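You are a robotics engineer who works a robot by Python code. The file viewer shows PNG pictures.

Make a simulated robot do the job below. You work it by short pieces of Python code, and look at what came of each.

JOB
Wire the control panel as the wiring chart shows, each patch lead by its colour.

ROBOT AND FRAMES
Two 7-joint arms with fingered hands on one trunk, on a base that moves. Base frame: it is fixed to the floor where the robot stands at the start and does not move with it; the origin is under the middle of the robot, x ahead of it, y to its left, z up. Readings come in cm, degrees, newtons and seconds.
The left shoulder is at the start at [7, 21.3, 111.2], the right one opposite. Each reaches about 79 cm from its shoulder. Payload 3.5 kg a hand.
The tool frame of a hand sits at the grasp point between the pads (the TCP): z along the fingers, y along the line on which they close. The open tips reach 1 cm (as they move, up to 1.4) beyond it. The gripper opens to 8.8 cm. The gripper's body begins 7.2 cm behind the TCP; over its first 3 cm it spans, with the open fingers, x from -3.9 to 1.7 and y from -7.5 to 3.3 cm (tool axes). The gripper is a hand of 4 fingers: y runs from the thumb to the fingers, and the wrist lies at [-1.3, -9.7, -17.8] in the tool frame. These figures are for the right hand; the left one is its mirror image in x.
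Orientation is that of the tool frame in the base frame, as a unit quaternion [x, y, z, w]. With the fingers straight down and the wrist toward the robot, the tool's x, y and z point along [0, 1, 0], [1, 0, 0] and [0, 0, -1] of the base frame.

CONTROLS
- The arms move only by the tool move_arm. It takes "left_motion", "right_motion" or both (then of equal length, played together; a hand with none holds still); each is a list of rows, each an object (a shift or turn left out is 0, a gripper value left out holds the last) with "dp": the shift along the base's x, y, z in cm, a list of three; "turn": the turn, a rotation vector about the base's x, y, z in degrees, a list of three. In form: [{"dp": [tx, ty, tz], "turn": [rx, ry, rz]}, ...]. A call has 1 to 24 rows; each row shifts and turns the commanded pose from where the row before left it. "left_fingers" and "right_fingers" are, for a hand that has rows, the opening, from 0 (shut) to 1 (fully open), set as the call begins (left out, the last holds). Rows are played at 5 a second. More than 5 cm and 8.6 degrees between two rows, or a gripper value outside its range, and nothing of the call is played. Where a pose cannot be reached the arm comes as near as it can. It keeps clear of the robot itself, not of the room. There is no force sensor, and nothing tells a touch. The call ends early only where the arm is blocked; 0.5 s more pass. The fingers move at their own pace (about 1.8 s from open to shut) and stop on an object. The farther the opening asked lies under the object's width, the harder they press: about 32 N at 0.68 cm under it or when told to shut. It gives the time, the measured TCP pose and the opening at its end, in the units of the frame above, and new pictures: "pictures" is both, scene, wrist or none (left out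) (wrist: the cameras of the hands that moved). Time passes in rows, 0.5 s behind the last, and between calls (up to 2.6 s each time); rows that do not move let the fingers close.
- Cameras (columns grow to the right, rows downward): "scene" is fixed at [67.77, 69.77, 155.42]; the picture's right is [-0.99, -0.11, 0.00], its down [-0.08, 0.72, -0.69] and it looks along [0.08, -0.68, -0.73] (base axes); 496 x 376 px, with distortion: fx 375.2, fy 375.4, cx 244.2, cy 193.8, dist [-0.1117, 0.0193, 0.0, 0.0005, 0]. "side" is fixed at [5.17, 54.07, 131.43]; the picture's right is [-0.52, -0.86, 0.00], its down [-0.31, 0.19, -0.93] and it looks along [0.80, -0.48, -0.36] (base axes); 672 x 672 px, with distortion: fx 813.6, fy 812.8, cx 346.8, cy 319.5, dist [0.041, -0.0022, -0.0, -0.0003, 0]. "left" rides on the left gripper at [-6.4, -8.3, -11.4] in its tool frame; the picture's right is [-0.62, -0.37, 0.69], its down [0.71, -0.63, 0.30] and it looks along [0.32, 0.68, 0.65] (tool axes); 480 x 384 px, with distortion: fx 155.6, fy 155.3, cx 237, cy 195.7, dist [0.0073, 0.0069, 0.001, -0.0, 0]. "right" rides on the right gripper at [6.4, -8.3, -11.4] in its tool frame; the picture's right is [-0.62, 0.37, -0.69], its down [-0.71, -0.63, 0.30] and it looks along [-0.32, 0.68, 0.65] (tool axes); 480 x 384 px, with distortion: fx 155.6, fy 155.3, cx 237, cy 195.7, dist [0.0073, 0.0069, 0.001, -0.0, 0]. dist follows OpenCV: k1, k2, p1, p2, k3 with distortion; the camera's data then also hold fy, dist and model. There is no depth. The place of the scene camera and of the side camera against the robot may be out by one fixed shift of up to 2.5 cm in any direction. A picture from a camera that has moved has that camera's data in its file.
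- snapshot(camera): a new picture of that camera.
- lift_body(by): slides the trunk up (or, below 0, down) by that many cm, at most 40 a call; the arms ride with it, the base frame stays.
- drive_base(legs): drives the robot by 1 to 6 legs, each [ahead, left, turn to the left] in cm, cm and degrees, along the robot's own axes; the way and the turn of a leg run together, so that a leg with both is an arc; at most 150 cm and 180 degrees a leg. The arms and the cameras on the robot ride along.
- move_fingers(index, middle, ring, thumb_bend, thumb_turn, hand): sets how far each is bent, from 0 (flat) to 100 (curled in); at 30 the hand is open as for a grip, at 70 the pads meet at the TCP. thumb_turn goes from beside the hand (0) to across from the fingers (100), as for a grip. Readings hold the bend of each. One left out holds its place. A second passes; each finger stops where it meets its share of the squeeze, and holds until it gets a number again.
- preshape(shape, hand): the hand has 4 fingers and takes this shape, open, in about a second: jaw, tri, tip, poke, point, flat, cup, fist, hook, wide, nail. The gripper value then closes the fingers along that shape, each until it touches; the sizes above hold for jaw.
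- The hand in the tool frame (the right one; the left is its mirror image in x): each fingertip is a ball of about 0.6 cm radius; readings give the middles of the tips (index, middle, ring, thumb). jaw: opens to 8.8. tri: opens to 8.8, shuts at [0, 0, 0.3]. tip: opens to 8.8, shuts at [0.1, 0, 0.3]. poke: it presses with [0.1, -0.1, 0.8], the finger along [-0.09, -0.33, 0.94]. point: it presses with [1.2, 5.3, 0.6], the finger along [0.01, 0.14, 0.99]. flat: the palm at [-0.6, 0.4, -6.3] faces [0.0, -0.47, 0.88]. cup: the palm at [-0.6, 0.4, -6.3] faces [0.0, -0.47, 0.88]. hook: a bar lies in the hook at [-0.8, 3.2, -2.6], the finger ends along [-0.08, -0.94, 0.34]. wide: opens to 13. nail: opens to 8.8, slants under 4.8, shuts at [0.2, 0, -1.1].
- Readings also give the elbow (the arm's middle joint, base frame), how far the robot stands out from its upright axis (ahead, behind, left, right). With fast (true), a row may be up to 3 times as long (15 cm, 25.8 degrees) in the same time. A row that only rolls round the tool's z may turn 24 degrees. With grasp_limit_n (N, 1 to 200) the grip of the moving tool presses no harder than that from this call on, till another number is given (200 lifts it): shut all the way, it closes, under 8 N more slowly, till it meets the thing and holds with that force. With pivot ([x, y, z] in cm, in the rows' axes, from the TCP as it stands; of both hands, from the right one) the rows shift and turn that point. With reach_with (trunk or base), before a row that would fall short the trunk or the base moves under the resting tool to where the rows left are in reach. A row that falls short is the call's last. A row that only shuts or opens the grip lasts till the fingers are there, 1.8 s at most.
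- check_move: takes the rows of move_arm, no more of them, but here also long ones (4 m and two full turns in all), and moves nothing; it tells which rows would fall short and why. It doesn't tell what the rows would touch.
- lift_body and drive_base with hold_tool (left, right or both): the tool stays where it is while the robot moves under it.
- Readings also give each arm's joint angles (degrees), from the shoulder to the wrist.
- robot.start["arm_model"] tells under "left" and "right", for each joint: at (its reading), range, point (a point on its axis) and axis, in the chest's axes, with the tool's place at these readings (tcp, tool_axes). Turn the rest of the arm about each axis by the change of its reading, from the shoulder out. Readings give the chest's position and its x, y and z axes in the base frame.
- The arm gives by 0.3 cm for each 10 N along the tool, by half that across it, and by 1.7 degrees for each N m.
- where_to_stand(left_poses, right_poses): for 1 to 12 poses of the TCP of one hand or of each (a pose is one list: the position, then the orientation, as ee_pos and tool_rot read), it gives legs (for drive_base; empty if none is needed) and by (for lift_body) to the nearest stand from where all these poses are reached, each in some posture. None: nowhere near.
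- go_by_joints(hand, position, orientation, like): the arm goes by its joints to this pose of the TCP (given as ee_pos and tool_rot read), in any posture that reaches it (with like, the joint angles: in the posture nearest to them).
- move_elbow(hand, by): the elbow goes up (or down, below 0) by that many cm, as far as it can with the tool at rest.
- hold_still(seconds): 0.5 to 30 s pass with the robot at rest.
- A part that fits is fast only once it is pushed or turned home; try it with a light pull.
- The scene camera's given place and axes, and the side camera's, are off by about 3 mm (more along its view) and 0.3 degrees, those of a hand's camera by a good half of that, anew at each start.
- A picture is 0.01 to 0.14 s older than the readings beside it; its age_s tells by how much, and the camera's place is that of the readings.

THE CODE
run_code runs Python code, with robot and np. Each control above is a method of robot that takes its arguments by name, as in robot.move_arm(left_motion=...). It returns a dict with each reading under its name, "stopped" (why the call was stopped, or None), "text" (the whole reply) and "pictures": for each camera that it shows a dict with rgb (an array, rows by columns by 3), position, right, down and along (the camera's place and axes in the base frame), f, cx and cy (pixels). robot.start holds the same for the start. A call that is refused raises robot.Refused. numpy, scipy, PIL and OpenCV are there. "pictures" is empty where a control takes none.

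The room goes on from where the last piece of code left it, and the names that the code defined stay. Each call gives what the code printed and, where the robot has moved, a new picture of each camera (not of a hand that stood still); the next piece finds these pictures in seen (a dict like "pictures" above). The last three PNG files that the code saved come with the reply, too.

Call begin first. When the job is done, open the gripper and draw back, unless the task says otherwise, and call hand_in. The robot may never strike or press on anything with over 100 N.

Request:
begin()

```text
The code runs in /workdir/runs/start0.
time_s: 0.0
left_ee_pos: [53.71, 16.63, 112.5]
left_tool_rot: [0.707, 0.707, 0.0, -0.001]
left_finger_gap: 8.77
left_shape: jaw
left_bend: [30.0, 30.0, 30.0, 30.0, 97.0]
left_fingertips: [[-0.52, 4.91, 0.27], [0.92, 4.99, 0.3], [2.32, 5.02, 0.02], [-0.02, -5.01, 0.05]]
left_joint angles: [157.4, 22.0, 40.0, 98.7, 49.2, -22.3, -17.7]
left_elbow: [19.88, 30.59, 136.28]
right_ee_pos: [46.41, -31.66, 102.51]
right_tool_rot: [0.707, 0.707, -0.001, -0.001]
right_finger_gap: 8.8
right_shape: jaw
right_bend: [30.0, 30.0, 30.0, 30.0, 97.0]
right_fingertips: [[0.6, 4.96, 0.27], [-0.85, 4.97, 0.23], [-2.27, 5.01, 0.01], [-0.05, -5.0, 0.08]]
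right_joint angles: [169.7, 8.2, -21.9, 123.6, -10.8, -9.2, -19.0]
right_elbow: [14.8, -26.22, 139.54]
trunk travel left (down, up): [-67.5, 16.5]
robot x, y, heading: [-0.3, 0.16, 0.3]
stands out: [60.1, 26.5, 38.0, 37.5]
chest position: [0.35, -0.06, 111.19]
chest axes: [[1.0, 0.0, -0.0026], [0.0, 1.0, 0.0002], [0.0026, -0.0002, 1.0]]
at 0 s; pictures: scene, right, left, side
```

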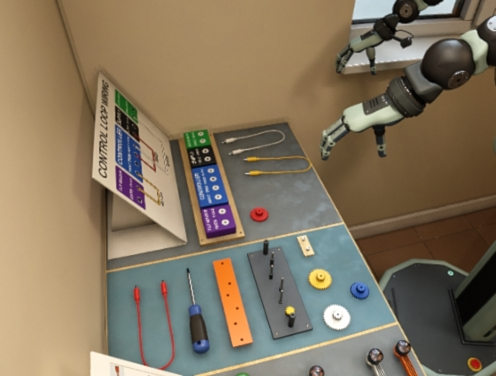

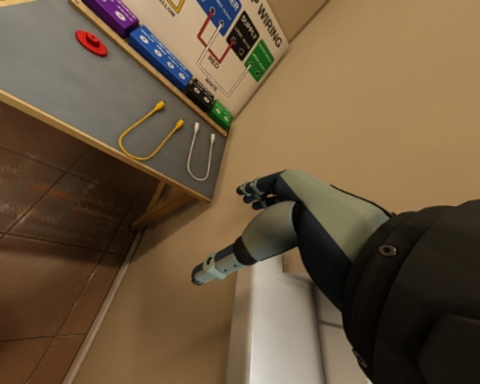

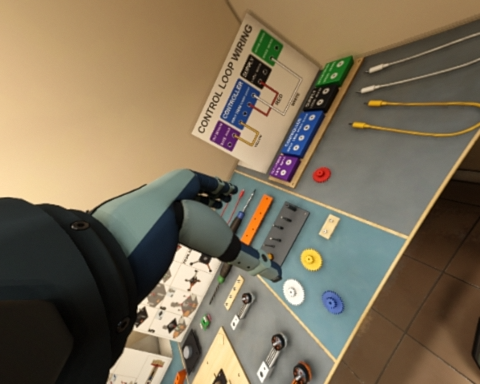

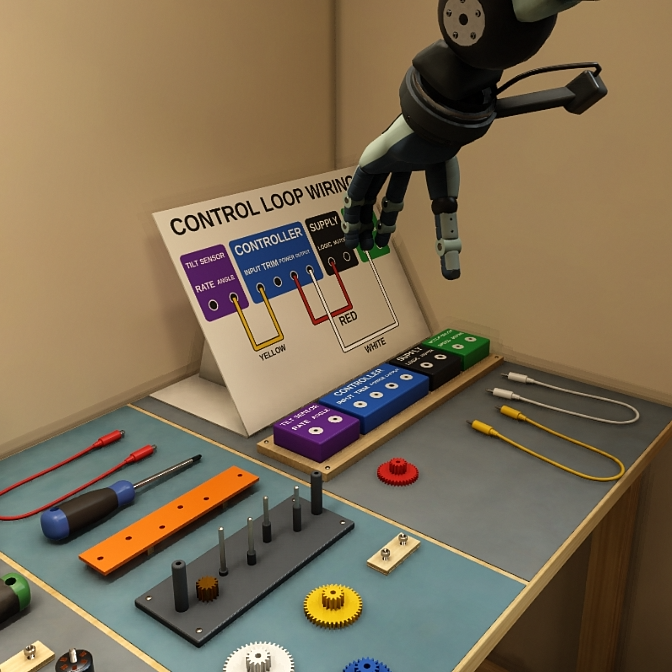

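```python
import numpy as np, cv2, json
from PIL import Image
S=robot.start
print(S.keys())
for k,v in S['pictures'].items():
    print(k,{a:(b if a!='rgb' else b.shape) for a,b in v.items()})
print(S['arm_model'])
def crop(p,box,scale,name):
    im=Image.fromarray(p['rgb'] if isinstance(p,dict) else p).crop(box)
    im=im.resize((int(im.width*scale),int(im.height*scale)),Image.BICUBIC); im.save(name)
crop(S['pictures']['side'],(140,160,520,490),3,'a.png')
crop(S['pictures']['scene'],(70,60,340,376),3.5,'b.png')
crop(S['pictures']['left'],(180,0,480,220),4,'c.png')
```

```text
dict_keys(['stopped', 'text', 'time_s', 'left_ee_pos', 'left_tool_rot', 'left_finger_gap', 'left_shape', 'left_bend', 'left_fingertips', 'left_joint angles', 'left_elbow', 'right_ee_pos', 'right_tool_rot', 'right_finger_gap', 'right_shape', 'right_bend', 'right_fingertips', 'right_joint angles', 'right_elbow', 'trunk travel left (down, up)', 'robot x, y, heading', 'stands out', 'chest position', 'chest axes', 'pictures', 'arm_model'])
scene {'position': array([ 67.77,  69.77, 155.42]), 'right': array([-0.9936, -0.1125,  0.    ]), 'down': array([-0.0817,  0.7212, -0.6878]), 'along': array([ 0.0774, -0.6835, -0.7259]), 'f': 375.2, 'cx': 244.2, 'cy': 193.8, 'fy': 375.4, 'dist': array([-0.1117,  0.0193,  0.    ,  0.0005,  0.    ]), 'model': 'radial', 'age_s': 0.017, 'rgb': (376, 496, 3)}
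right {'position': array([ 38.05, -25.23, 113.77]), 'right': array([ 0.3693, -0.62  ,  0.6923]), 'down': array([-0.6303, -0.7145, -0.3037]), 'along': array([ 0.6829, -0.3242, -0.6547]), 'f': 155.6, 'cx': 237.0, 'cy': 195.7, 'fy': 155.3, 'dist': array([ 0.0073,  0.0069,  0.001 , -0.    ,  0.    ]), 'model': 'radial', 'age_s': 0.044, 'rgb': (384, 480, 3)}
left {'position': array([ 45.14,  10.5 , 123.87]), 'right': array([-0.368 , -0.6202, -0.6928]), 'down': array([-0.6316,  0.7135, -0.3032]), 'along': array([ 0.6824,  0.326 , -0.6542]), 'f': 155.6, 'cx': 237.0, 'cy': 195.7, 'fy': 155.3, 'dist': array([ 0.0073,  0.0069,  0.001 , -0.    ,  0.    ]), 'model': 'radial', 'age_s': 0.021, 'rgb': (384, 480, 3)}
side {'position': array([  5.17,  54.07, 131.43]), 'right': array([-0.5178, -0.8555,  0.    ]), 'down': array([-0.3094,  0.1873, -0.9323]), 'along': array([ 0.7976, -0.4827, -0.3617]), 'f': 813.6, 'cx': 346.8, 'cy': 319.5, 'fy': 812.8, 'dist': array([ 0.041 , -0.0022, -0.    , -0.0003,  0.    ]), 'model': 'radial', 'age_s': 0.045, 'rgb': (672, 672, 3)}
{'left': {'at': [157.37, 22.04, 39.99, 98.7, 49.19, -22.35, -17.67], 'range': [[-66.0, 170.0], [-23.0, 147.0], [-147.0, 147.0], [2.0, 144.0], [-84.0, 84.0], [-115.0, 115.0], [-172.0, 172.0]], 'point': [[6.71, 14.57, 0.03], [6.71, 21.32, 0.03], [9.85, 24.64, 7.61], [19.49, 30.67, 25.1], [37.19, 17.18, 23.11], [43.32, 18.01, 19.37], [46.65, 18.01, 14.99]], 'axis': [[0.0, -1.0, 0.0002], [-0.924, 0.0001, 0.3825], [-0.3545, -0.3755, -0.8564], [0.4839, 0.71, -0.5116], [0.4715, 0.281, 0.8359], [0.2417, -0.9528, 0.1839], [-0.6051, 0.0002, 0.7961]], 'slides': [False, False, False, False, False, False, False], 'tcp': [53.09, 16.75, 1.63], 'tool_axes': [[0.0, 1.0, -0.0002], [1.0, 0.0, 0.0042], [0.0042, -0.0002, -1.0]]}, 'right': {'at':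 [169.72, 8.17, -21.87, 123.6, -10.76, -9.25, -19.04], 'range': [[-66.0, 170.0], [-23.0, 147.0], [-147.0, 147.0], [2.0, 144.0], [-84.0, 84.0], [-115.0, 115.0], [-172.0, 172.0]], 'point': [[6.71, -14.51, 0.04], [6.71, -21.26, 0.04], [8.26, -22.52, 8.67], [14.47, -26.51, 28.17], [30.89, -32.51, 14.25], [36.08, -32.9, 9.23], [39.41, -32.9, 4.85]], 'axis': [[0.0, -1.0, 0.0002], [0.9844, 0.0, -0.176], [0.1742, -0.1419, 0.9744], [0.3898, 0.9186, 0.0641], [-0.6454, 0.3222, -0.6925], [-0.2604, -0.9452, -0.1971], [0.605, -0.0006, -0.7962]], 'slides': [False, False, False, False, False, False, False], 'tcp': [45.84, -31.65, -8.51], 'tool_axes': [[0.0006, 1.0, -0.0003], [1.0, -0.0006, 0.004], [0.004, -0.0003, -1.0]]}}
at 0 s; pictures: a.png, b.png, c.png
```

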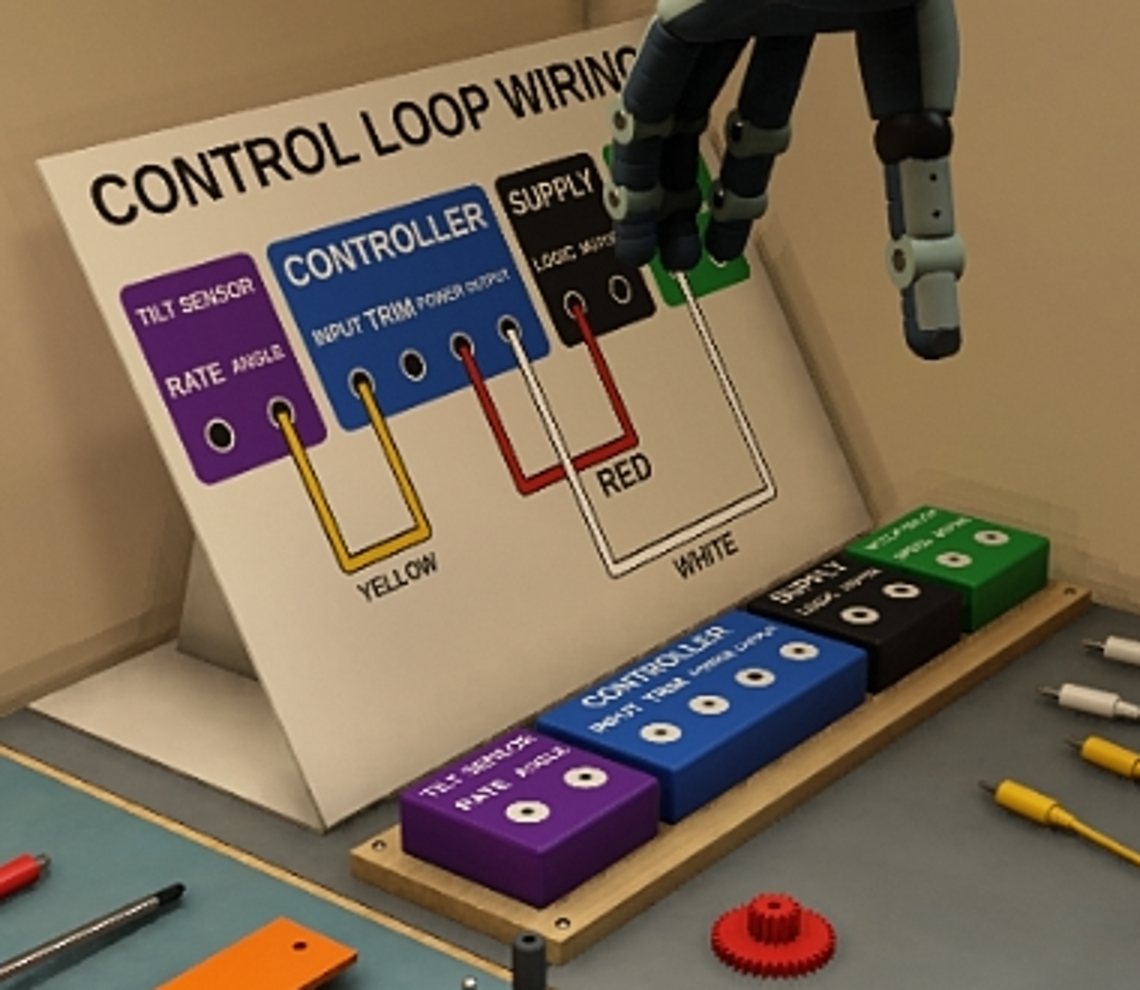

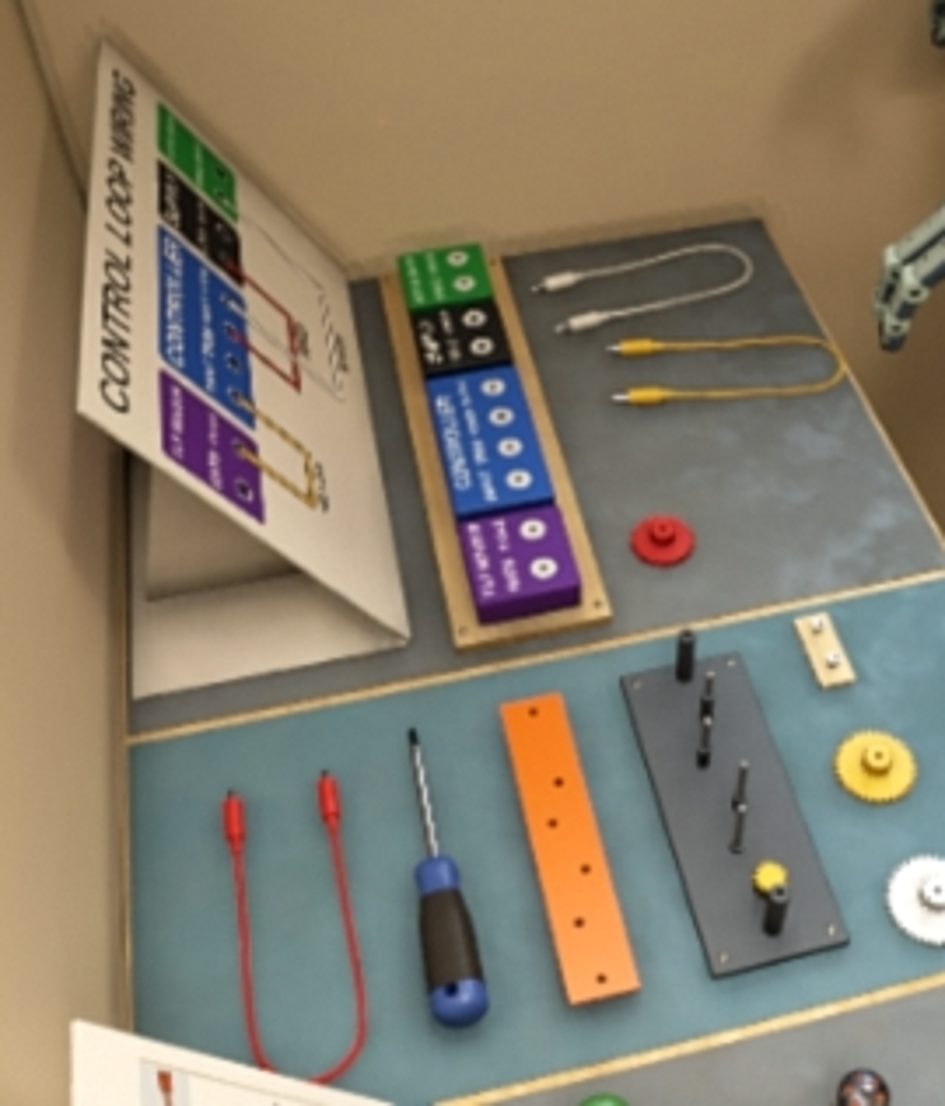

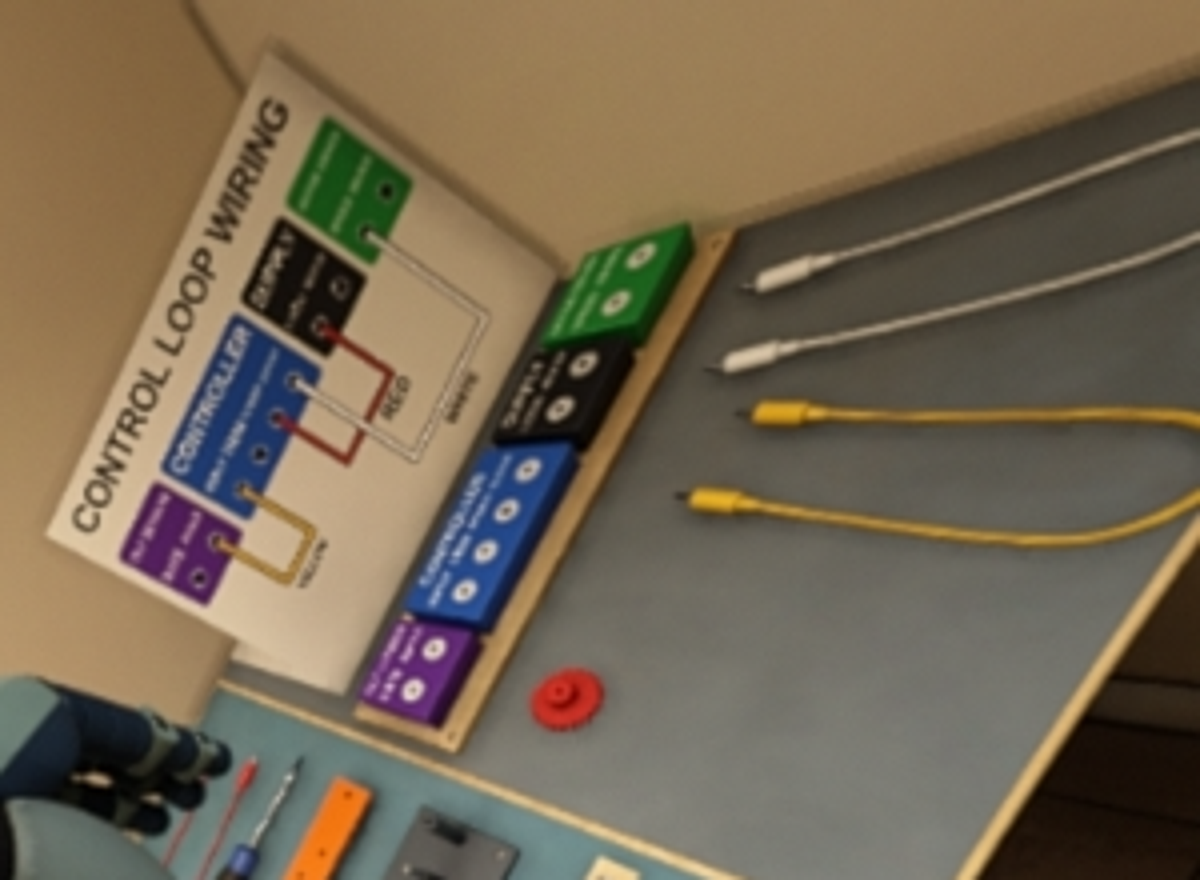

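```python
from scipy.spatial.transform import Rotation as Rot
from scipy.optimize import least_squares
def Kof(c): return np.array([[c['f'],0,c['cx']],[0,c.get('fy',c['f']),c['cy']],[0,0,1.]])
def Rof(c):
    M=np.array([c['right'],c['down'],c['along']],float)
    u,s,vt=np.linalg.svd(M); return u@vt
def ray(c,uv):
    n=cv2.undistortPointsIter(np.array([[uv]],float),Kof(c),np.array(c['dist'],float),None,None,(3,50,1e-9))[0,0]
    d=Rof(c).T@np.array([n[0],n[1],1.]); return np.array(c['position'],float),d/np.linalg.norm(d)
def proj(c,P):
    P=np.atleast_2d(np.array(P,float)); Q=(P-c['position'])@Rof(c).T
    return cv2.projectPoints(Q,np.zeros(3),np.zeros(3),Kof(c),np.array(c['dist'],float))[0][:,0]
def tri(obs):
    A=np.zeros((3,3));b=np.zeros(3);rs=[ray(c,uv) for c,uv in obs]
    for o,d in rs:
        M=np.eye(3)-np.outer(d,d);A+=M;b+=M@o
    P=np.linalg.solve(A,b)
    return P,[round(float(np.linalg.norm(np.cross(P-o,d))),2) for o,d in rs]
def onz(c,uv,z):
    o,d=ray(c,uv); return o+d*(z-o[2])/d[2]
np.set_printoptions(precision=2,suppress=True,linewidth=160)
P0=S['pictures']
sd=lambda x,y:(140+(x+.5)/3-.5,160+(y+.5)/3-.5)
sc=lambda x,y:(70+(x+.5)/3.5-.5,60+(y+.5)/3.5-.5)
lf=lambda x,y:(180+(x+.5)/4-.5,(y+.5)/4-.5)
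so_side=[(528,811),(585,777),(660,733),(708,704),(754,677),(798,651),(860,614),(902,590),(953,559),(991,538)]
so_scene=[(543,568),(532,529),(518,479),(509,447),(501,416),(492,386),(482,345),(474,318),(464,283),(458,258)]
so_left=[(413,691),(434,650),(464,591),(485,551),(506,511),(528,469),(560,410),(583,364),(616,303),(642,255)]
for a,b,c in zip(so_side,so_scene,so_left):
    print(tri([(P0['side'],sd(*a)),(P0['scene'],sc(*b))]),tri([(P0['side'],sd(*a)),(P0['left'],lf(*c))]),tri([(P0['scene'],sc(*b)),(P0['left'],lf(*c))]))
crop(S['pictures']['right'],(60,0,320,220),4,'a.png')
crop(S['pictures']['side'],(440,330,672,520),5,'b.png')
crop(S['pictures']['side'],(0,390,220,560),5,'c.png')
```

```text
(array([78.86, 13.59, 85.12]), [0.16, 0.16]) (array([78.97, 12.81, 84.03]), [0.96, 0.96]) (array([78.94, 12.15, 83.21]), [0.31, 0.31])
(array([80.15, 10.23, 85.12]), [0.2, 0.2]) (array([80.27,  9.45, 84.03]), [0.95, 0.95]) (array([80.24,  8.73, 83.27]), [0.34, 0.34])
(array([81.92,  5.57, 85.1 ]), [0.22, 0.22]) (array([82.2 ,  4.66, 83.94]), [0.93, 0.93]) (array([82.09,  3.93, 83.28]), [0.29, 0.29])
(array([83.11,  2.42, 85.11]), [0.22, 0.22]) (array([83.39,  1.46, 83.98]), [0.94, 0.94]) (array([83.34,  0.66, 83.26]), [0.29, 0.29])
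(array([84.27, -0.74, 85.14]), [0.25, 0.25]) (array([84.53, -1.7 , 84.02]), [0.94, 0.94]) (array([84.52, -2.56, 83.31]), [0.3, 0.3])
(array([85.56, -3.99, 85.1 ]), [0.27, 0.27]) (array([85.82, -4.99, 83.98]), [0.95, 0.95]) (array([85.84, -5.92, 83.26]), [0.31, 0.31])
(array([87.2 , -8.61, 85.19]), [0.27, 0.27]) (array([87.05, -9.35, 84.35]), [0.94, 0.94]) (array([ 87.5 , -10.58,  83.34]), [0.37, 0.37])
(array([ 88.5 , -12.  ,  85.11]), [0.24, 0.24]) (array([ 88.45, -12.81,  84.29]), [0.89, 0.89]) (array([ 88.86, -14.03,  83.33]), [0.3, 0.3])
(array([ 90.2 , -16.41,  85.14]), [0.27, 0.27]) (array([ 90.01, -17.18,  84.38]), [0.94, 0.94]) (array([ 90.65, -18.7 ,  83.24]), [0.32, 0.32])
(array([ 91.39, -19.76,  85.12]), [0.3, 0.3]) (array([ 91.29, -20.61,  84.33]), [0.94, 0.94]) (array([ 91.89, -22.18,  83.26]), [0.29, 0.29])
at 0 s; pictures: a.png, b.png, c.png
```

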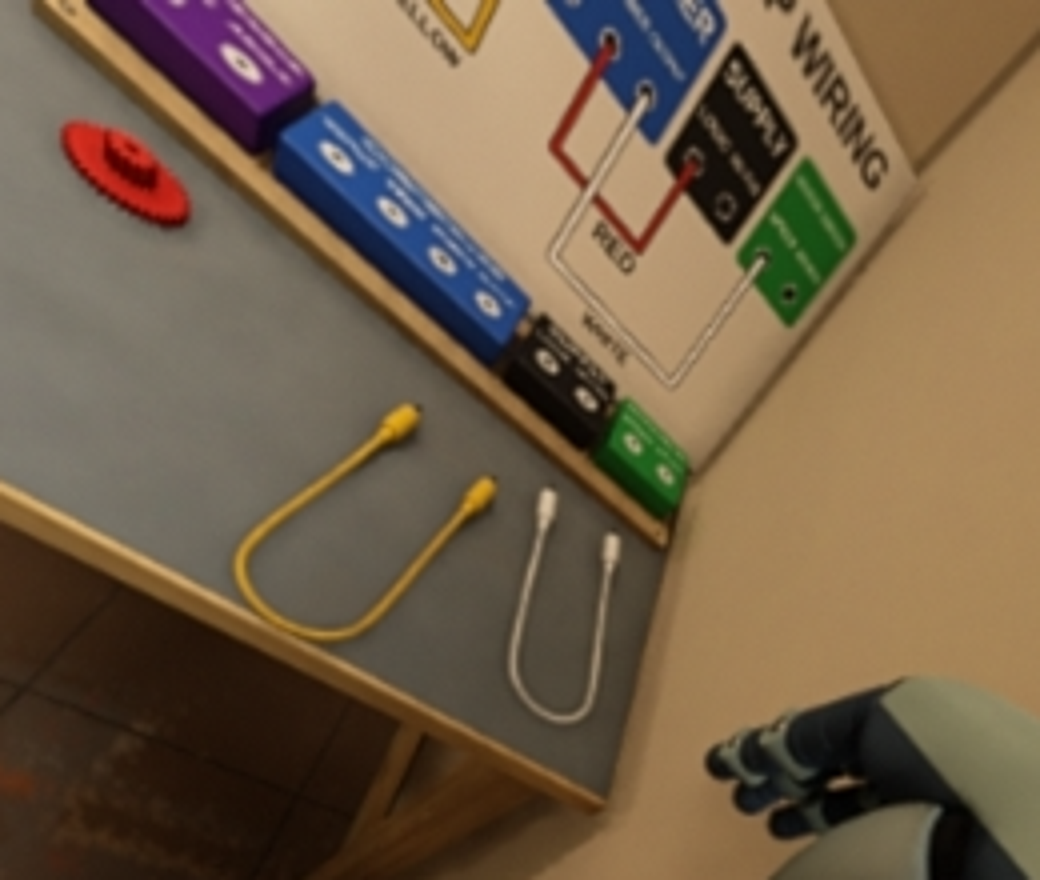

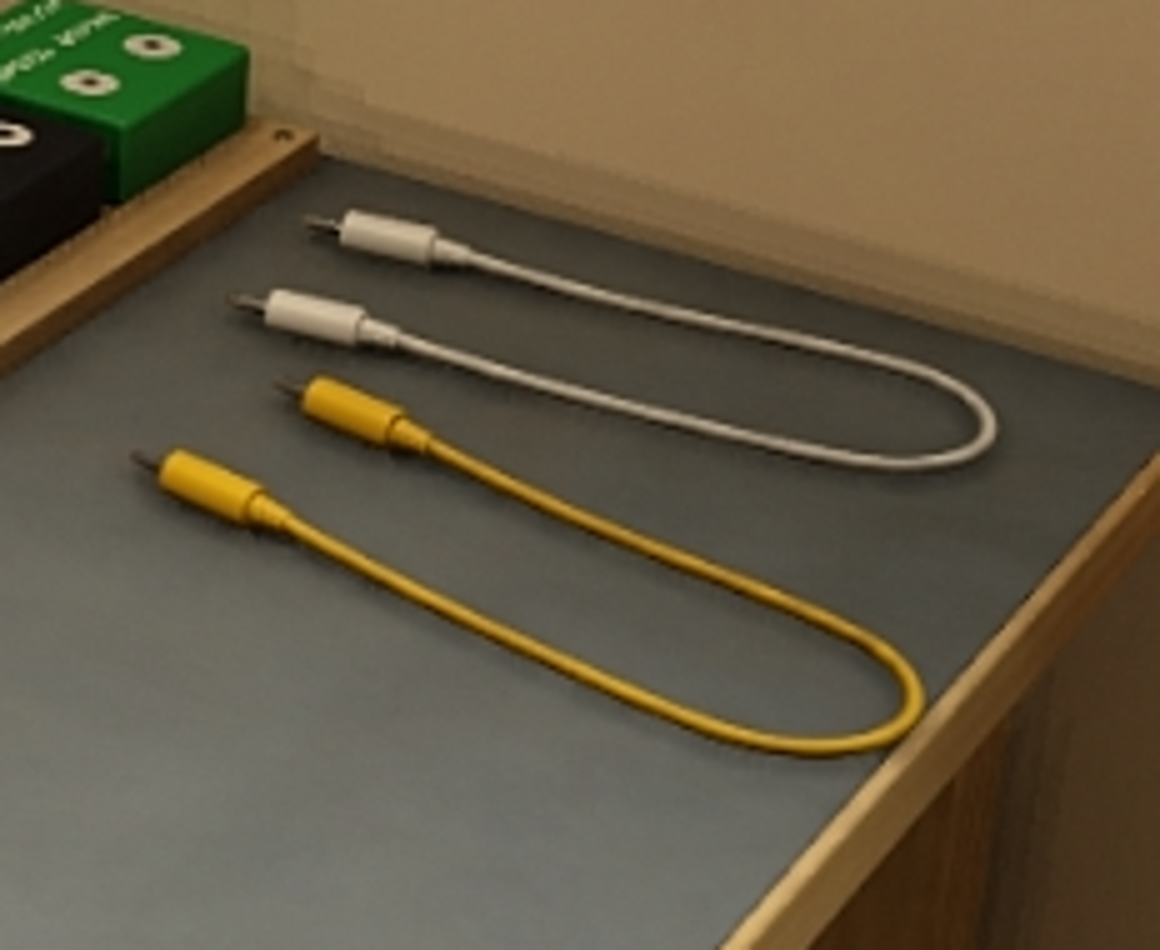

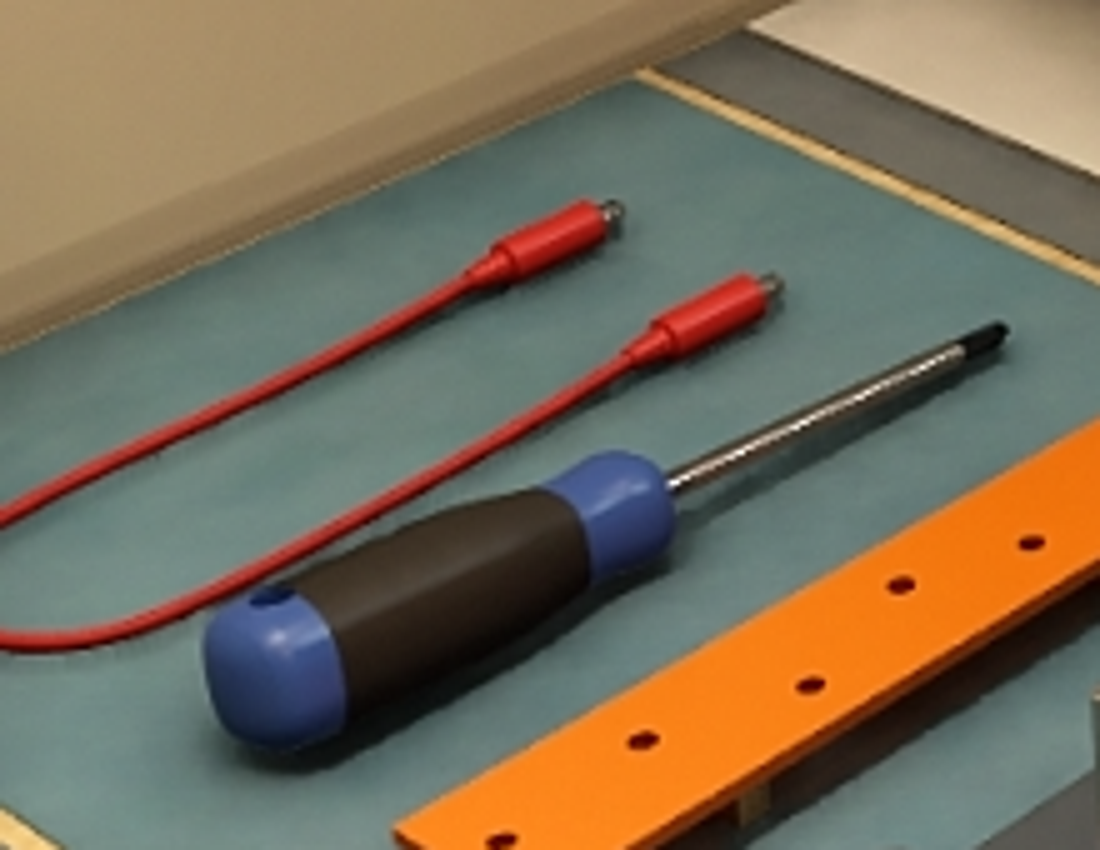

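```python
rt=lambda x,y:(60+(x+.5)/4-.5,(y+.5)/4-.5)
so_right=[None,(242,66),(337,158),(392,212),(442,260),(488,303),(546,362),(586,399),(632,441),(665,473)]
sd2=lambda x,y:(440+(x+.5)/5-.5,330+(y+.5)/5-.5)
sd3=lambda x,y:(0+(x+.5)/5-.5,390+(y+.5)/5-.5)
pts={}
for i in range(10):
    pts['s%d'%i]={'side':sd(*so_side[i]),'scene':sc(*so_scene[i]),'left':lf(*so_left[i])}
    if so_right[i]: pts['s%d'%i]['right']=rt(*so_right[i])
pts['Y1']={'side':sd2(210,487),'scene':sc(645,397),'left':lf(715,501),'right':rt(401,423)}
pts['Y2']={'side':sd2(352,411),'scene':sc(637,348),'left':lf(780,413),'right':rt(480,494)}
pts['W1']={'side':sd2(315,317),'scene':sc(585,322),'left':lf(749,358),'right':rt(546,507)}
pts['W2']={'side':sd2(390,237),'scene':sc(563,280),'left':lf(784,275),'right':rt(611,551)}
pts['cTR']={'scene':sc(104,38),'left':lf(270,52),'right':rt(917,178)}
pts['cTL']={'scene':sc(79,413),'left':lf(48,535),'side':sd(36,160)}
pts['cBL']={'scene':sc(411,638),'left':lf(345,695),'side':sd(325,832)}
pts['cBR']={'scene':sc(350,278),'left':lf(560,270),'side':sd(875,528),'right':rt(694,470)}
pts['gear']={'scene':sc(662,529),'left':lf(562,690),'side':sd(775,904),'right':rt(131,149)}
def adj(c,dp,dr):
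    c=dict(c); R=Rot.from_rotvec(np.radians(dr)).as_matrix()
    c['position']=np.array(c['position'])+dp
    for k in('right','down','along'): c[k]=R@c[k]
    return c
names=['side','scene','left','right']
def cams_of(x):
    out={}
    for i,n in enumerate(names):
        out[n]=adj(P0[n],x[3+6*i:6+6*i]+(x[:3] if i<2 else 0),x[6+6*i:9+6*i])
    return out
keys=list(pts)
def res(x):
    C=cams_of(x);r=[]
    for j,k in enumerate(keys):
        for n,uv in pts[k].items(): r+=list((proj(C[n],x[27+3*j:30+3*j])[0]-uv)/(0.4 if k[0]=='s' else 0.8))
    r+=list(x[:3]/2)
    for i in range(4):
        s=0.3 if i<2 else .17
        r+=list(x[3+6*i:9+6*i]/s)
    return np.array(r)
x0=np.r_[np.zeros(27),np.concatenate([tri([(P0[n],uv) for n,uv in pts[k].items()])[0] for k in keys])]
f=least_squares(res,x0); print(f.cost,f.x[:3],f.x[3:27].reshape(4,6))
C0=cams_of(f.x)
for j,k in enumerate(keys): print(k,f.x[27+3*j:30+3*j])
for n,a,b in [('R1',(232,818),(552,240)),('R2',(329,798),(712,315)),('Y1',None,None)][:2]:
    print(n,tri([(C0['scene'],sc(*a)),(C0['side'],sd3(*b))]))
```

```text
13.205917473837513 [-1.06 -1.04 -1.3 ] [[-0.06  0.02 -0.03 -0.32 -0.04  0.01]
 [ 0.03 -0.04  0.    0.05 -0.12  0.11]
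 [-0.02  0.01 -0.03  0.05  0.04  0.04]
 [ 0.02 -0.    0.04  0.07  0.01 -0.09]]
s0 [78.08 12.3  83.78]
s1 [79.42  8.92 83.74]
s2 [81.19  4.26 83.76]
s3 [82.39  1.09 83.78]
s4 [83.56 -2.07 83.81]
s5 [84.79 -5.28 83.83]
s6 [86.46 -9.93 83.88]
s7 [ 87.77 -13.33  83.86]
s8 [ 89.41 -17.69  83.94]
s9 [ 90.68 -21.13  83.89]
Y1 [73.29 -9.07 80.47]
Y2 [ 74.51 -14.88  80.56]
W1 [ 79.25 -17.72  80.59]
W2 [ 81.97 -22.94  80.68]
cTR [115.38 -16.56 106.39]
cTL [100.93  22.47 106.14]
cBL [86.86 17.   80.05]
cBR [101.2  -21.94  80.58]
gear [70.34  5.84 81.6 ]
R1 (array([95.15, 31.83, 80.2 ]), [0.0, 0.0])
R2 (array([89.35, 29.69, 80.33]), [0.02, 0.02])
at 0 s; pictures: none, as the robot has not moved
```

```python
TH=np.radians(20.65)
U=np.array([np.cos(TH),np.sin(TH),0]);V=np.array([-np.sin(TH),np.cos(TH),0]);Z=np.array([0,0,1.])
T=np.array([U,V,Z])  # base->table
def tb(P): return np.array(P)@T.T
def bt(P): return np.array(P,float)@T
def ortho(c,z,ur,vr,ppc=10,grid=5):
    us=np.arange(ur[1],ur[0],-1/ppc);vs=np.arange(vr[1],vr[0],-1/ppc)
    UU,VV=np.meshgrid(us,vs,indexing='ij')
    P=bt(np.c_[UU.ravel(),VV.ravel(),np.full(UU.size,z)])
    uv=proj(c,P).astype(np.float32)
    uv[((P-c['position'])@c['along'])<1]=-10
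    uv=uv.reshape(UU.shape+(2,))
    im=cv2.remap(np.ascontiguousarray(c['rgb']),uv[...,0],uv[...,1],cv2.INTER_CUBIC)
    if grid:
        o=im.copy()
        for u in np.arange(np.ceil(ur[0]/grid)*grid,ur[1],grid):
            y=int(round((ur[1]-u)*ppc));cv2.line(o,(0,y),(im.shape[1],y),(255,255,255),1);cv2.putText(im,'%g'%u,(2,y-2),0,0.4,(0,255,255),1);cv2.putText(o,'%g'%u,(2,y-2),0,0.4,(0,255,255),1)
        for v in np.arange(np.ceil(vr[0]/grid)*grid,vr[1],grid):
            x=int(round((vr[1]-v)*ppc));cv2.line(o,(x,0),(x,im.shape[0]),(255,255,255),1);cv2.putText(im,'%g'%v,(x+2,12),0,0.4,(0,255,255),1);cv2.putText(o,'%g'%v,(x+2,12),0,0.4,(0,255,255),1)
        im=cv2.addWeighted(im,.75,o,.25,0)
    return im
def save(im,n): Image.fromarray(im).save(n)
save(ortho(C0['scene'],80,(35,115),(-65,45)),'a.png')
save(ortho(C0['left'],80,(35,115),(-65,45)),'b.png')
for j,k in enumerate(keys): print(k,tb(f.x[27+3*j:30+3*j]))
print(tb([95.15,31.83,80.2]),tb([89.35,29.69,80.3]))
print(tb(S['left_ee_pos']),tb(S['right_ee_pos']),tb(C0['side']['position']),tb(C0['scene']['position']))
```

```text
s0 [ 77.4  -16.02  83.78]
s1 [ 77.46 -19.66  83.74]
s2 [ 77.48 -24.64  83.76]
s3 [ 77.48 -28.03  83.78]
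s4 [ 77.46 -31.41  83.81]
s5 [ 77.48 -34.84  83.83]
s6 [ 77.4  -39.78  83.88]
s7 [ 77.43 -43.43  83.86]
s8 [ 77.43 -48.08  83.94]
s9 [ 77.41 -51.75  83.89]
Y1 [ 65.38 -34.34  80.47]
Y2 [ 64.48 -40.2   80.56]
W1 [ 67.91 -44.53  80.59]
W2 [ 68.62 -50.38  80.68]
cTR [102.12 -56.18 106.39]
cTL [102.37 -14.56 106.14]
cBL [ 87.28 -14.72  80.05]
cBR [ 86.96 -56.22  80.58]
gear [ 67.88 -19.34  81.6 ]
[100.26  -3.77  80.2 ] [94.08 -3.73 80.3 ]
[ 56.12  -3.38 112.5 ] [ 32.26 -45.99 102.51] [ 22.5   48.21 130.1 ] [ 86.68  40.73 154.13]
at 0 s; pictures: a.png, b.png
```

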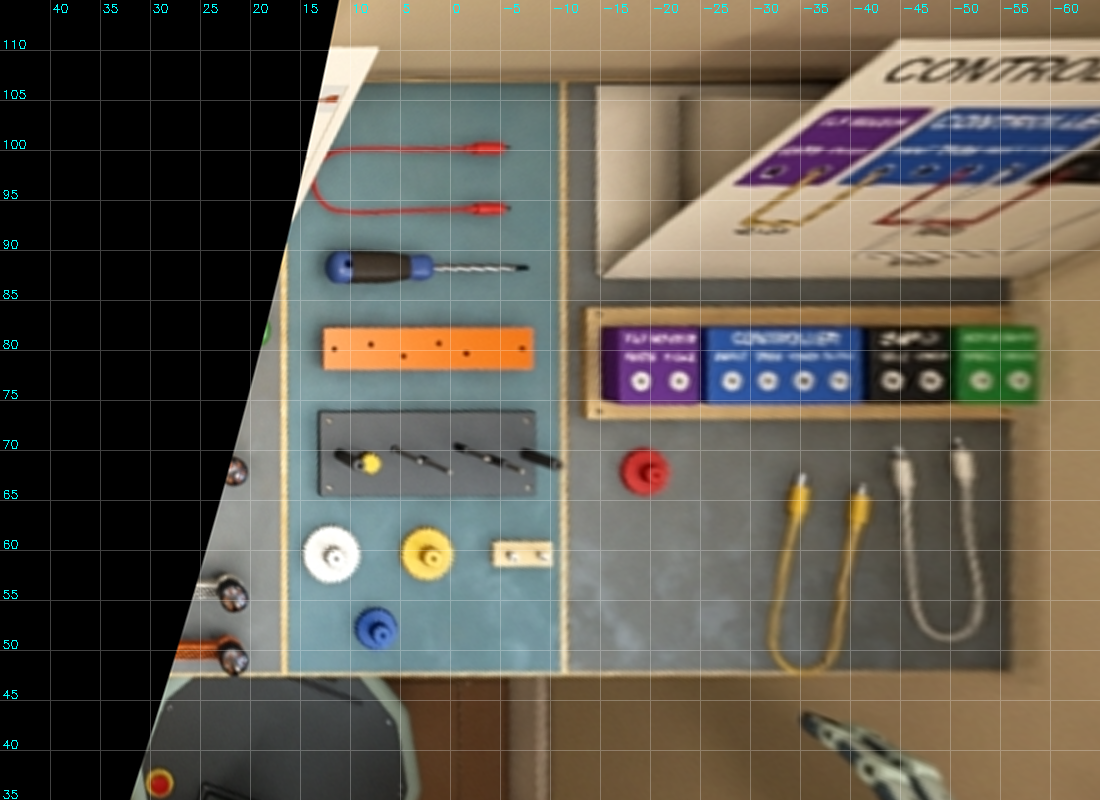

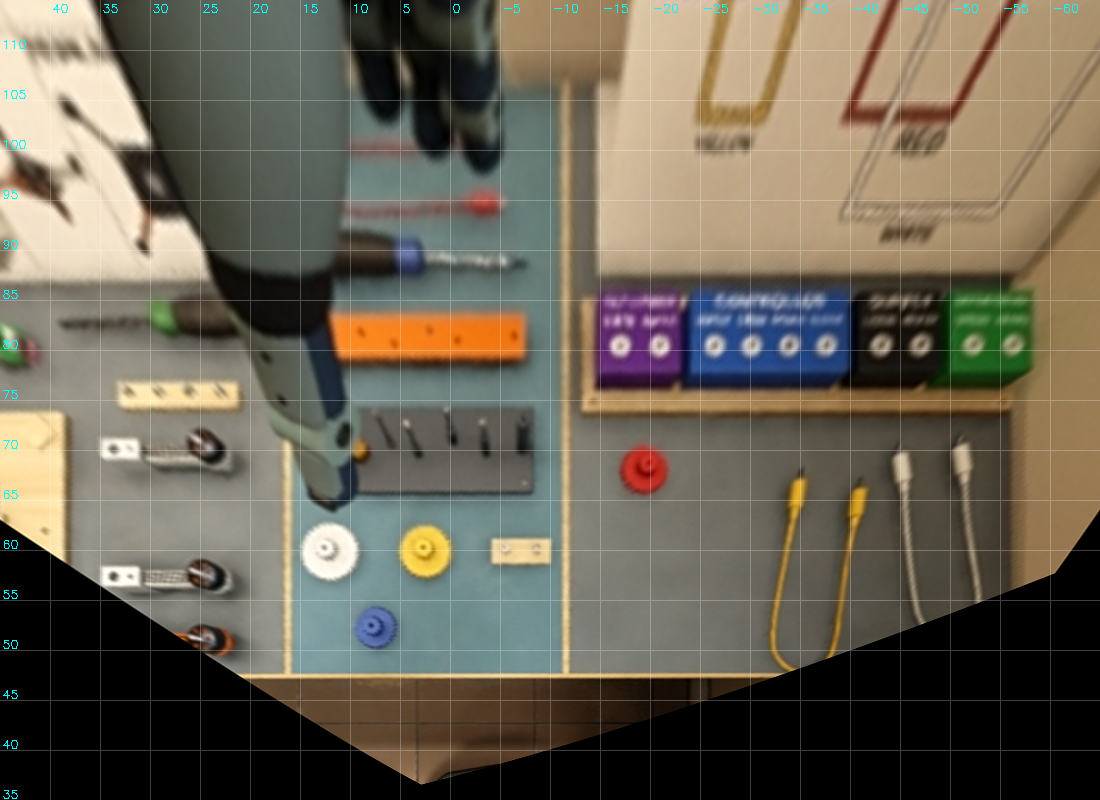

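```python
Zr=[{'dp':[0,0,0]}]
ims=[]
for sh in ['tip','tri','nail']:
    r=robot.preshape(shape=sh,hand='left')
    print(sh,r['left_finger_gap'],r['left_bend'],r['left_fingertips'])
    row=[]
    for g in [0.5,0.25,0.14]:
        r=robot.move_arm(left_motion=Zr*3,left_fingers=g,pictures='none')
        print('  ',g,r['left_finger_gap'],r['left_bend'],r['left_fingertips'])
        if g!=0.25:
            a=robot.snapshot(camera='side')['pictures']['side']; b=robot.snapshot(camera='left')['pictures']['left']
            row.append(cv2.resize(a['rgb'][80:320,300:540],(400,400),interpolation=cv2.INTER_CUBIC))
            row.append(cv2.resize(b['rgb'][140:300,150:310],(400,400),interpolation=cv2.INTER_CUBIC))
    ims.append(np.hstack(row))
save(np.vstack(ims),'a.png')
print(r['text'])
```

```text
tip 8.8 [31.0, 90.0, 92.0, 33.0, 97.0] [[-0.11, 4.94, 0.18], [0.7, -0.28, -3.49], [2.08, -0.66, -4.14], [-0.02, -5.01, 0.05]]
   0.5 4.24 [50.0, 93.0, 95.0, 52.0, 100.0] [[-0.01, 2.76, 0.33], [0.69, -0.29, -4.02], [2.12, -0.62, -4.69], [0.05, -3.01, 0.27]]
   0.25 2.06 [59.0, 93.0, 95.0, 60.0, 100.0] [[-0.01, 1.72, 0.41], [0.69, -0.29, -4.02], [2.12, -0.62, -4.69], [0.01, -1.83, 0.18]]
   0.14 1.26 [66.0, 93.0, 95.0, 64.0, 100.0] [[-0.07, 0.97, 0.28], [0.72, -0.34, -3.97], [2.11, -0.6, -4.65], [0.0, -1.18, 0.24]]
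tri 8.02 [33.0, 34.0, 95.0, 34.0, 98.0] [[-0.44, 4.67, 0.26], [0.84, 4.46, 0.4], [2.11, -0.6, -4.65], [-0.07, -4.97, 0.23]]
   0.5 4.38 [50.0, 50.0, 95.0, 50.0, 100.0] [[-0.69, 2.84, 0.32], [0.7, 2.83, 0.26], [2.11, -0.6, -4.65], [0.08, -2.99, 0.16]]
   0.25 2.45 [60.0, 60.0, 95.0, 59.0, 100.0] [[-0.73, 1.7, 0.28], [0.63, 1.7, 0.26], [2.11, -0.63, -4.7], [0.02, -1.85, 0.14]]
   0.14 1.36 [64.0, 64.0, 95.0, 64.0, 100.0] [[-0.76, 1.38, 0.32], [0.65, 1.13, 0.32], [2.08, -0.61, -4.58], [-0.04, -1.28, 0.16]]
nail 8.66 [31.0, 92.0, 95.0, 33.0, 97.0] [[-0.06, 4.85, 0.17], [0.71, -0.34, -3.8], [2.08, -0.61, -4.58], [-0.02, -4.92, 0.21]]
   0.5 4.35 [57.0, 93.0, 95.0, 38.0, 100.0] [[0.01, 2.84, -1.13], [0.66, -0.27, -3.95], [2.13, -0.59, -4.72], [0.02, -2.93, -1.11]]
   0.25 2.24 [71.0, 93.0, 95.0, 50.0, 100.0] [[-0.19, 1.77, -1.1], [0.66, -0.27, -3.95], [2.11, -0.59, -4.58], [-0.14, -1.81, -1.22]]
   0.14 1.21 [73.0, 93.0, 95.0, 50.0, 100.0] [[-0.21, 1.17, -0.99], [0.73, -0.29, -4.0], [2.11, -0.59, -4.58], [-0.1, -1.26, -1.06]]
time_s: 18.6
left_ee_pos: [53.6, 16.62, 112.69]
left_tool_rot: [0.707, 0.707, 0.0, -0.001]
left_finger_gap: 1.21
left_shape: nail
left_bend: [73.0, 93.0, 95.0, 50.0, 100.0]
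left_fingertips: [[-0.21, 1.17, -0.99], [0.73, -0.29, -4.0], [2.11, -0.59, -4.58], [-0.1, -1.26, -1.06]]
left_joint angles: [157.6, 22.1, 40.0, 98.8, 49.3, -22.5, -17.7]
left_elbow: [19.97, 30.66, 136.32]
right_ee_pos: [46.42, -31.69, 102.54]
right_tool_rot: [0.707, 0.707, -0.001, -0.001]
right_finger_gap: 8.8
right_shape: jaw
right_bend: [30.0, 30.0, 30.0, 30.0, 97.0]
right_fingertips: [[0.6, 4.96, 0.27], [-0.85, 4.97, 0.23], [-2.27, 5.01, 0.01], [-0.05, -5.0, 0.08]]
right_joint angles: [169.7, 8.2, -21.9, 123.5, -10.8, -9.4, -19.1]
right_elbow: [14.7, -27.02, 138.89]
left joints allow a turn about the tool's z of: [130.0, -70.0]
trunk travel left (down, up): [-67.5, 16.5]
robot x, y, heading: [-0.3, 0.16, 0.3]
stands out: [58.4, 26.5, 38.0, 37.6]
chest position: [0.34, -0.06, 111.19]
chest axes: [[1.0, 0.0, -0.0025], [0.0, 1.0, 0.0003], [0.0025, -0.0003, 1.0]]
at 19 s; pictures: scene, left, side, a.png
```

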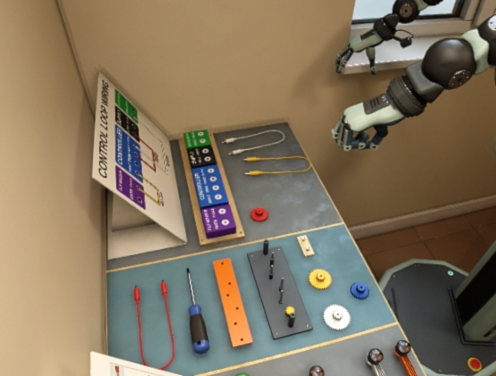

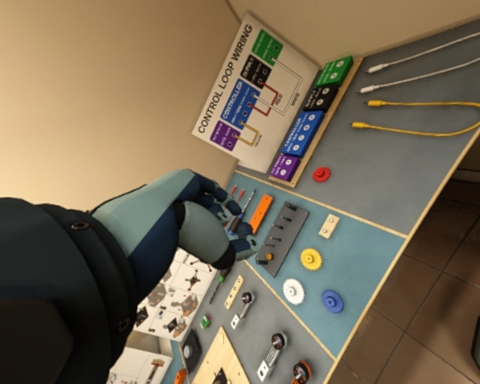

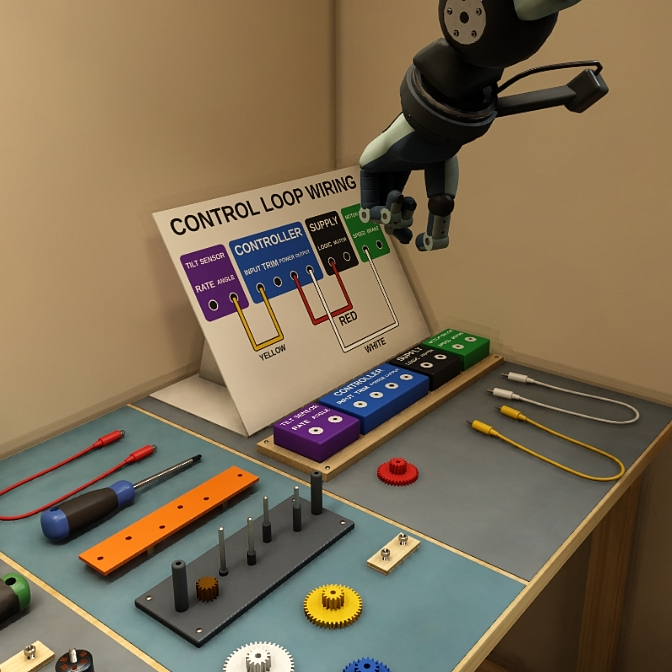

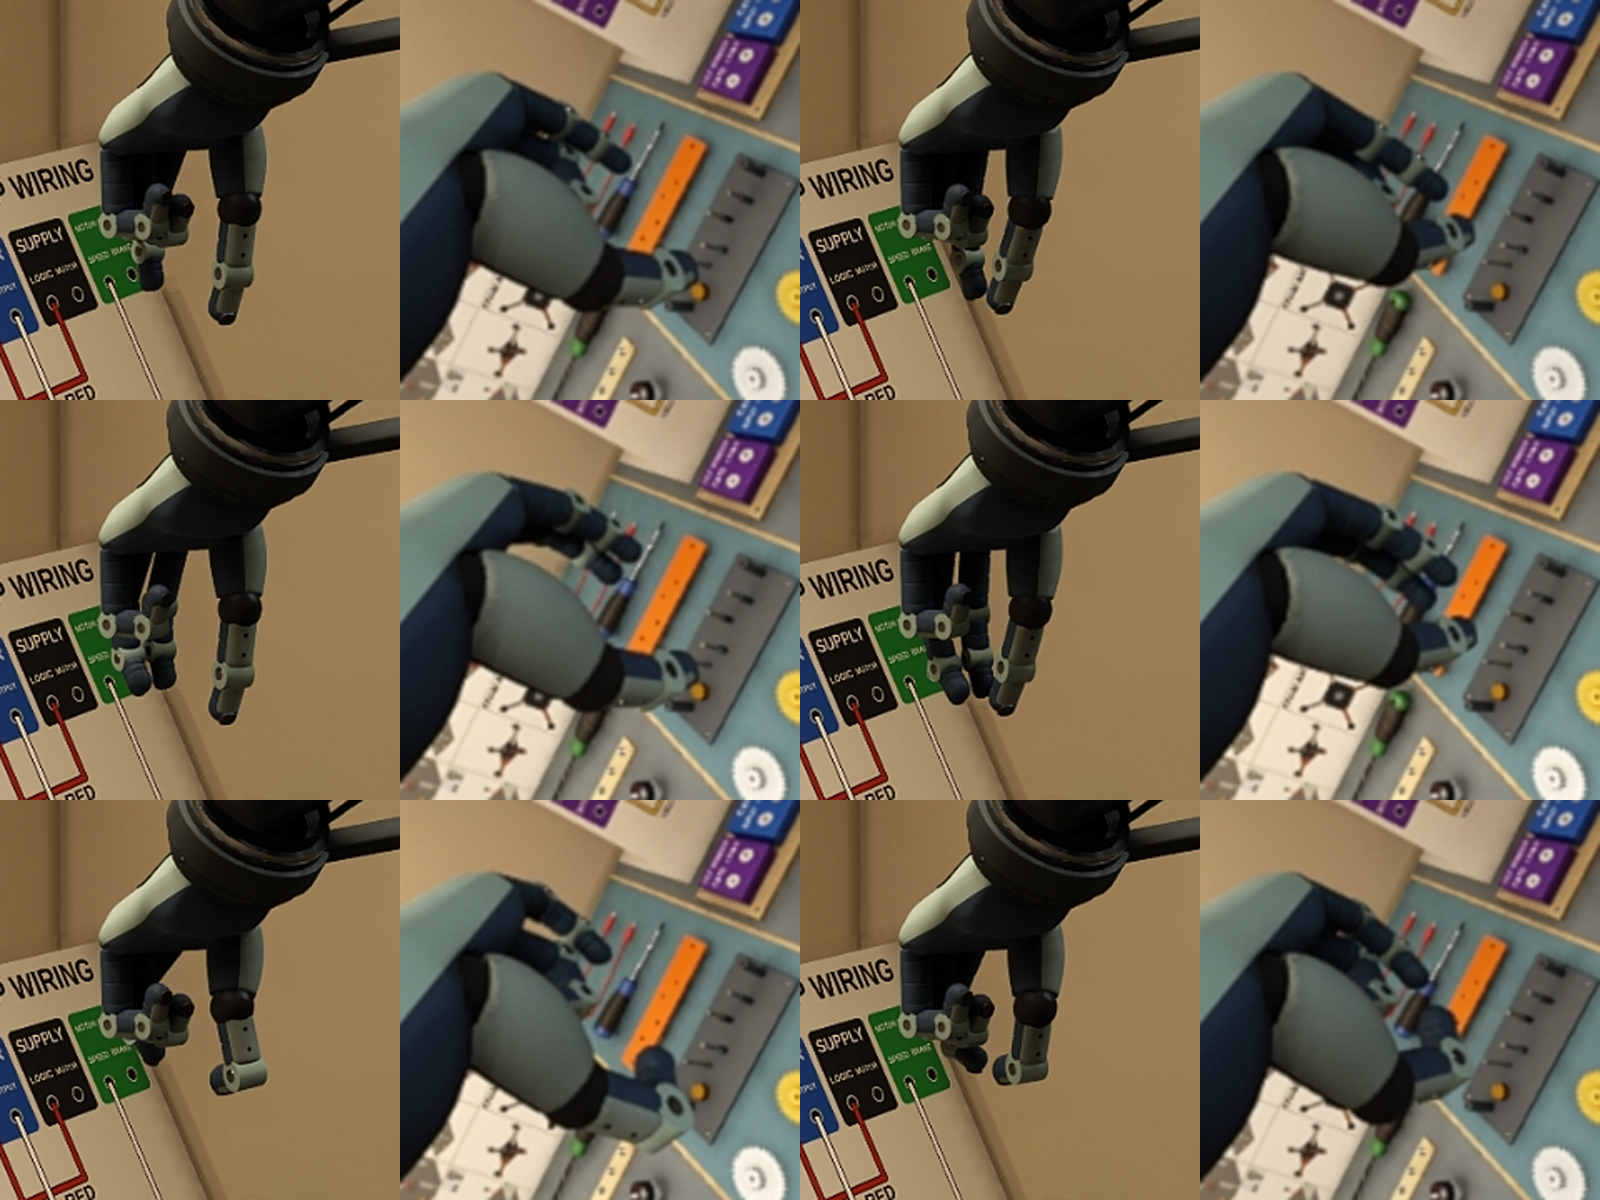

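```python
AM=S['arm_model']
def fk(h,q):
    m=AM[h];R=np.eye(3);t=np.zeros(3);ps=[];ax=[]
    for i in range(7):
        p=R@m['point'][i]+t;a=R@(np.array(m['axis'][i])/np.linalg.norm(m['axis'][i]));ps.append(p);ax.append(a)
        Ri=Rot.from_rotvec(a*np.radians(q[i]-m['at'][i])).as_matrix()
        R=Ri@R;t=Ri@(t-p)+p
    return R@m['tcp']+t,R@np.array(m['tool_axes']).T,np.array(ps),np.array(ax)
last=r
def chest(r): return np.array(r['chest position']),np.array(r['chest axes']).T
for h in('left','right'):
    cp,cR=chest(r);p,R,ps,ax=fk(h,r[h+'_joint angles']);print(cp+cR@p,r[h+'_ee_pos'],cp+cR@ps[3],r[h+'_elbow'])
    print((ps-p)@R)
save(cv2.resize(P0['scene']['rgb'][0:376,250:496],None,fx=3,fy=3,interpolation=cv2.INTER_CUBIC),'a.png')
save(cv2.resize(P0['right']['rgb'],None,fx=2.5,fy=2.5,interpolation=cv2.INTER_CUBIC),'b.png')
```

```text
[ 53.33  16.72 112.8 ] [53.6, 16.62, 112.69] [ 19.79  30.63 136.29] [19.97, 30.66, 136.32]
[[ -2.21 -46.28   1.52]
 [  4.54 -46.28   1.52]
 [  7.87 -43.14  -6.05]
 [ 13.92 -33.51 -23.54]
 [  0.42 -15.82 -21.53]
 [  1.26  -9.7  -17.78]
 [  1.26  -6.38 -13.39]]
[ 46.17 -31.72 102.57] [46.42, -31.69, 102.54] [ 14.89 -26.6  139.31] [14.7, -27.02, 138.89]
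[[ 17.18 -39.1   -8.65]
 [ 10.43 -39.11  -8.65]
 [  9.16 -37.53 -17.28]
 [  5.15 -31.26 -36.75]
 [ -0.87 -14.87 -22.81]
 [ -1.26  -9.69 -17.78]
 [ -1.26  -6.38 -13.39]]
at 19 s; pictures: a.png, b.png
```

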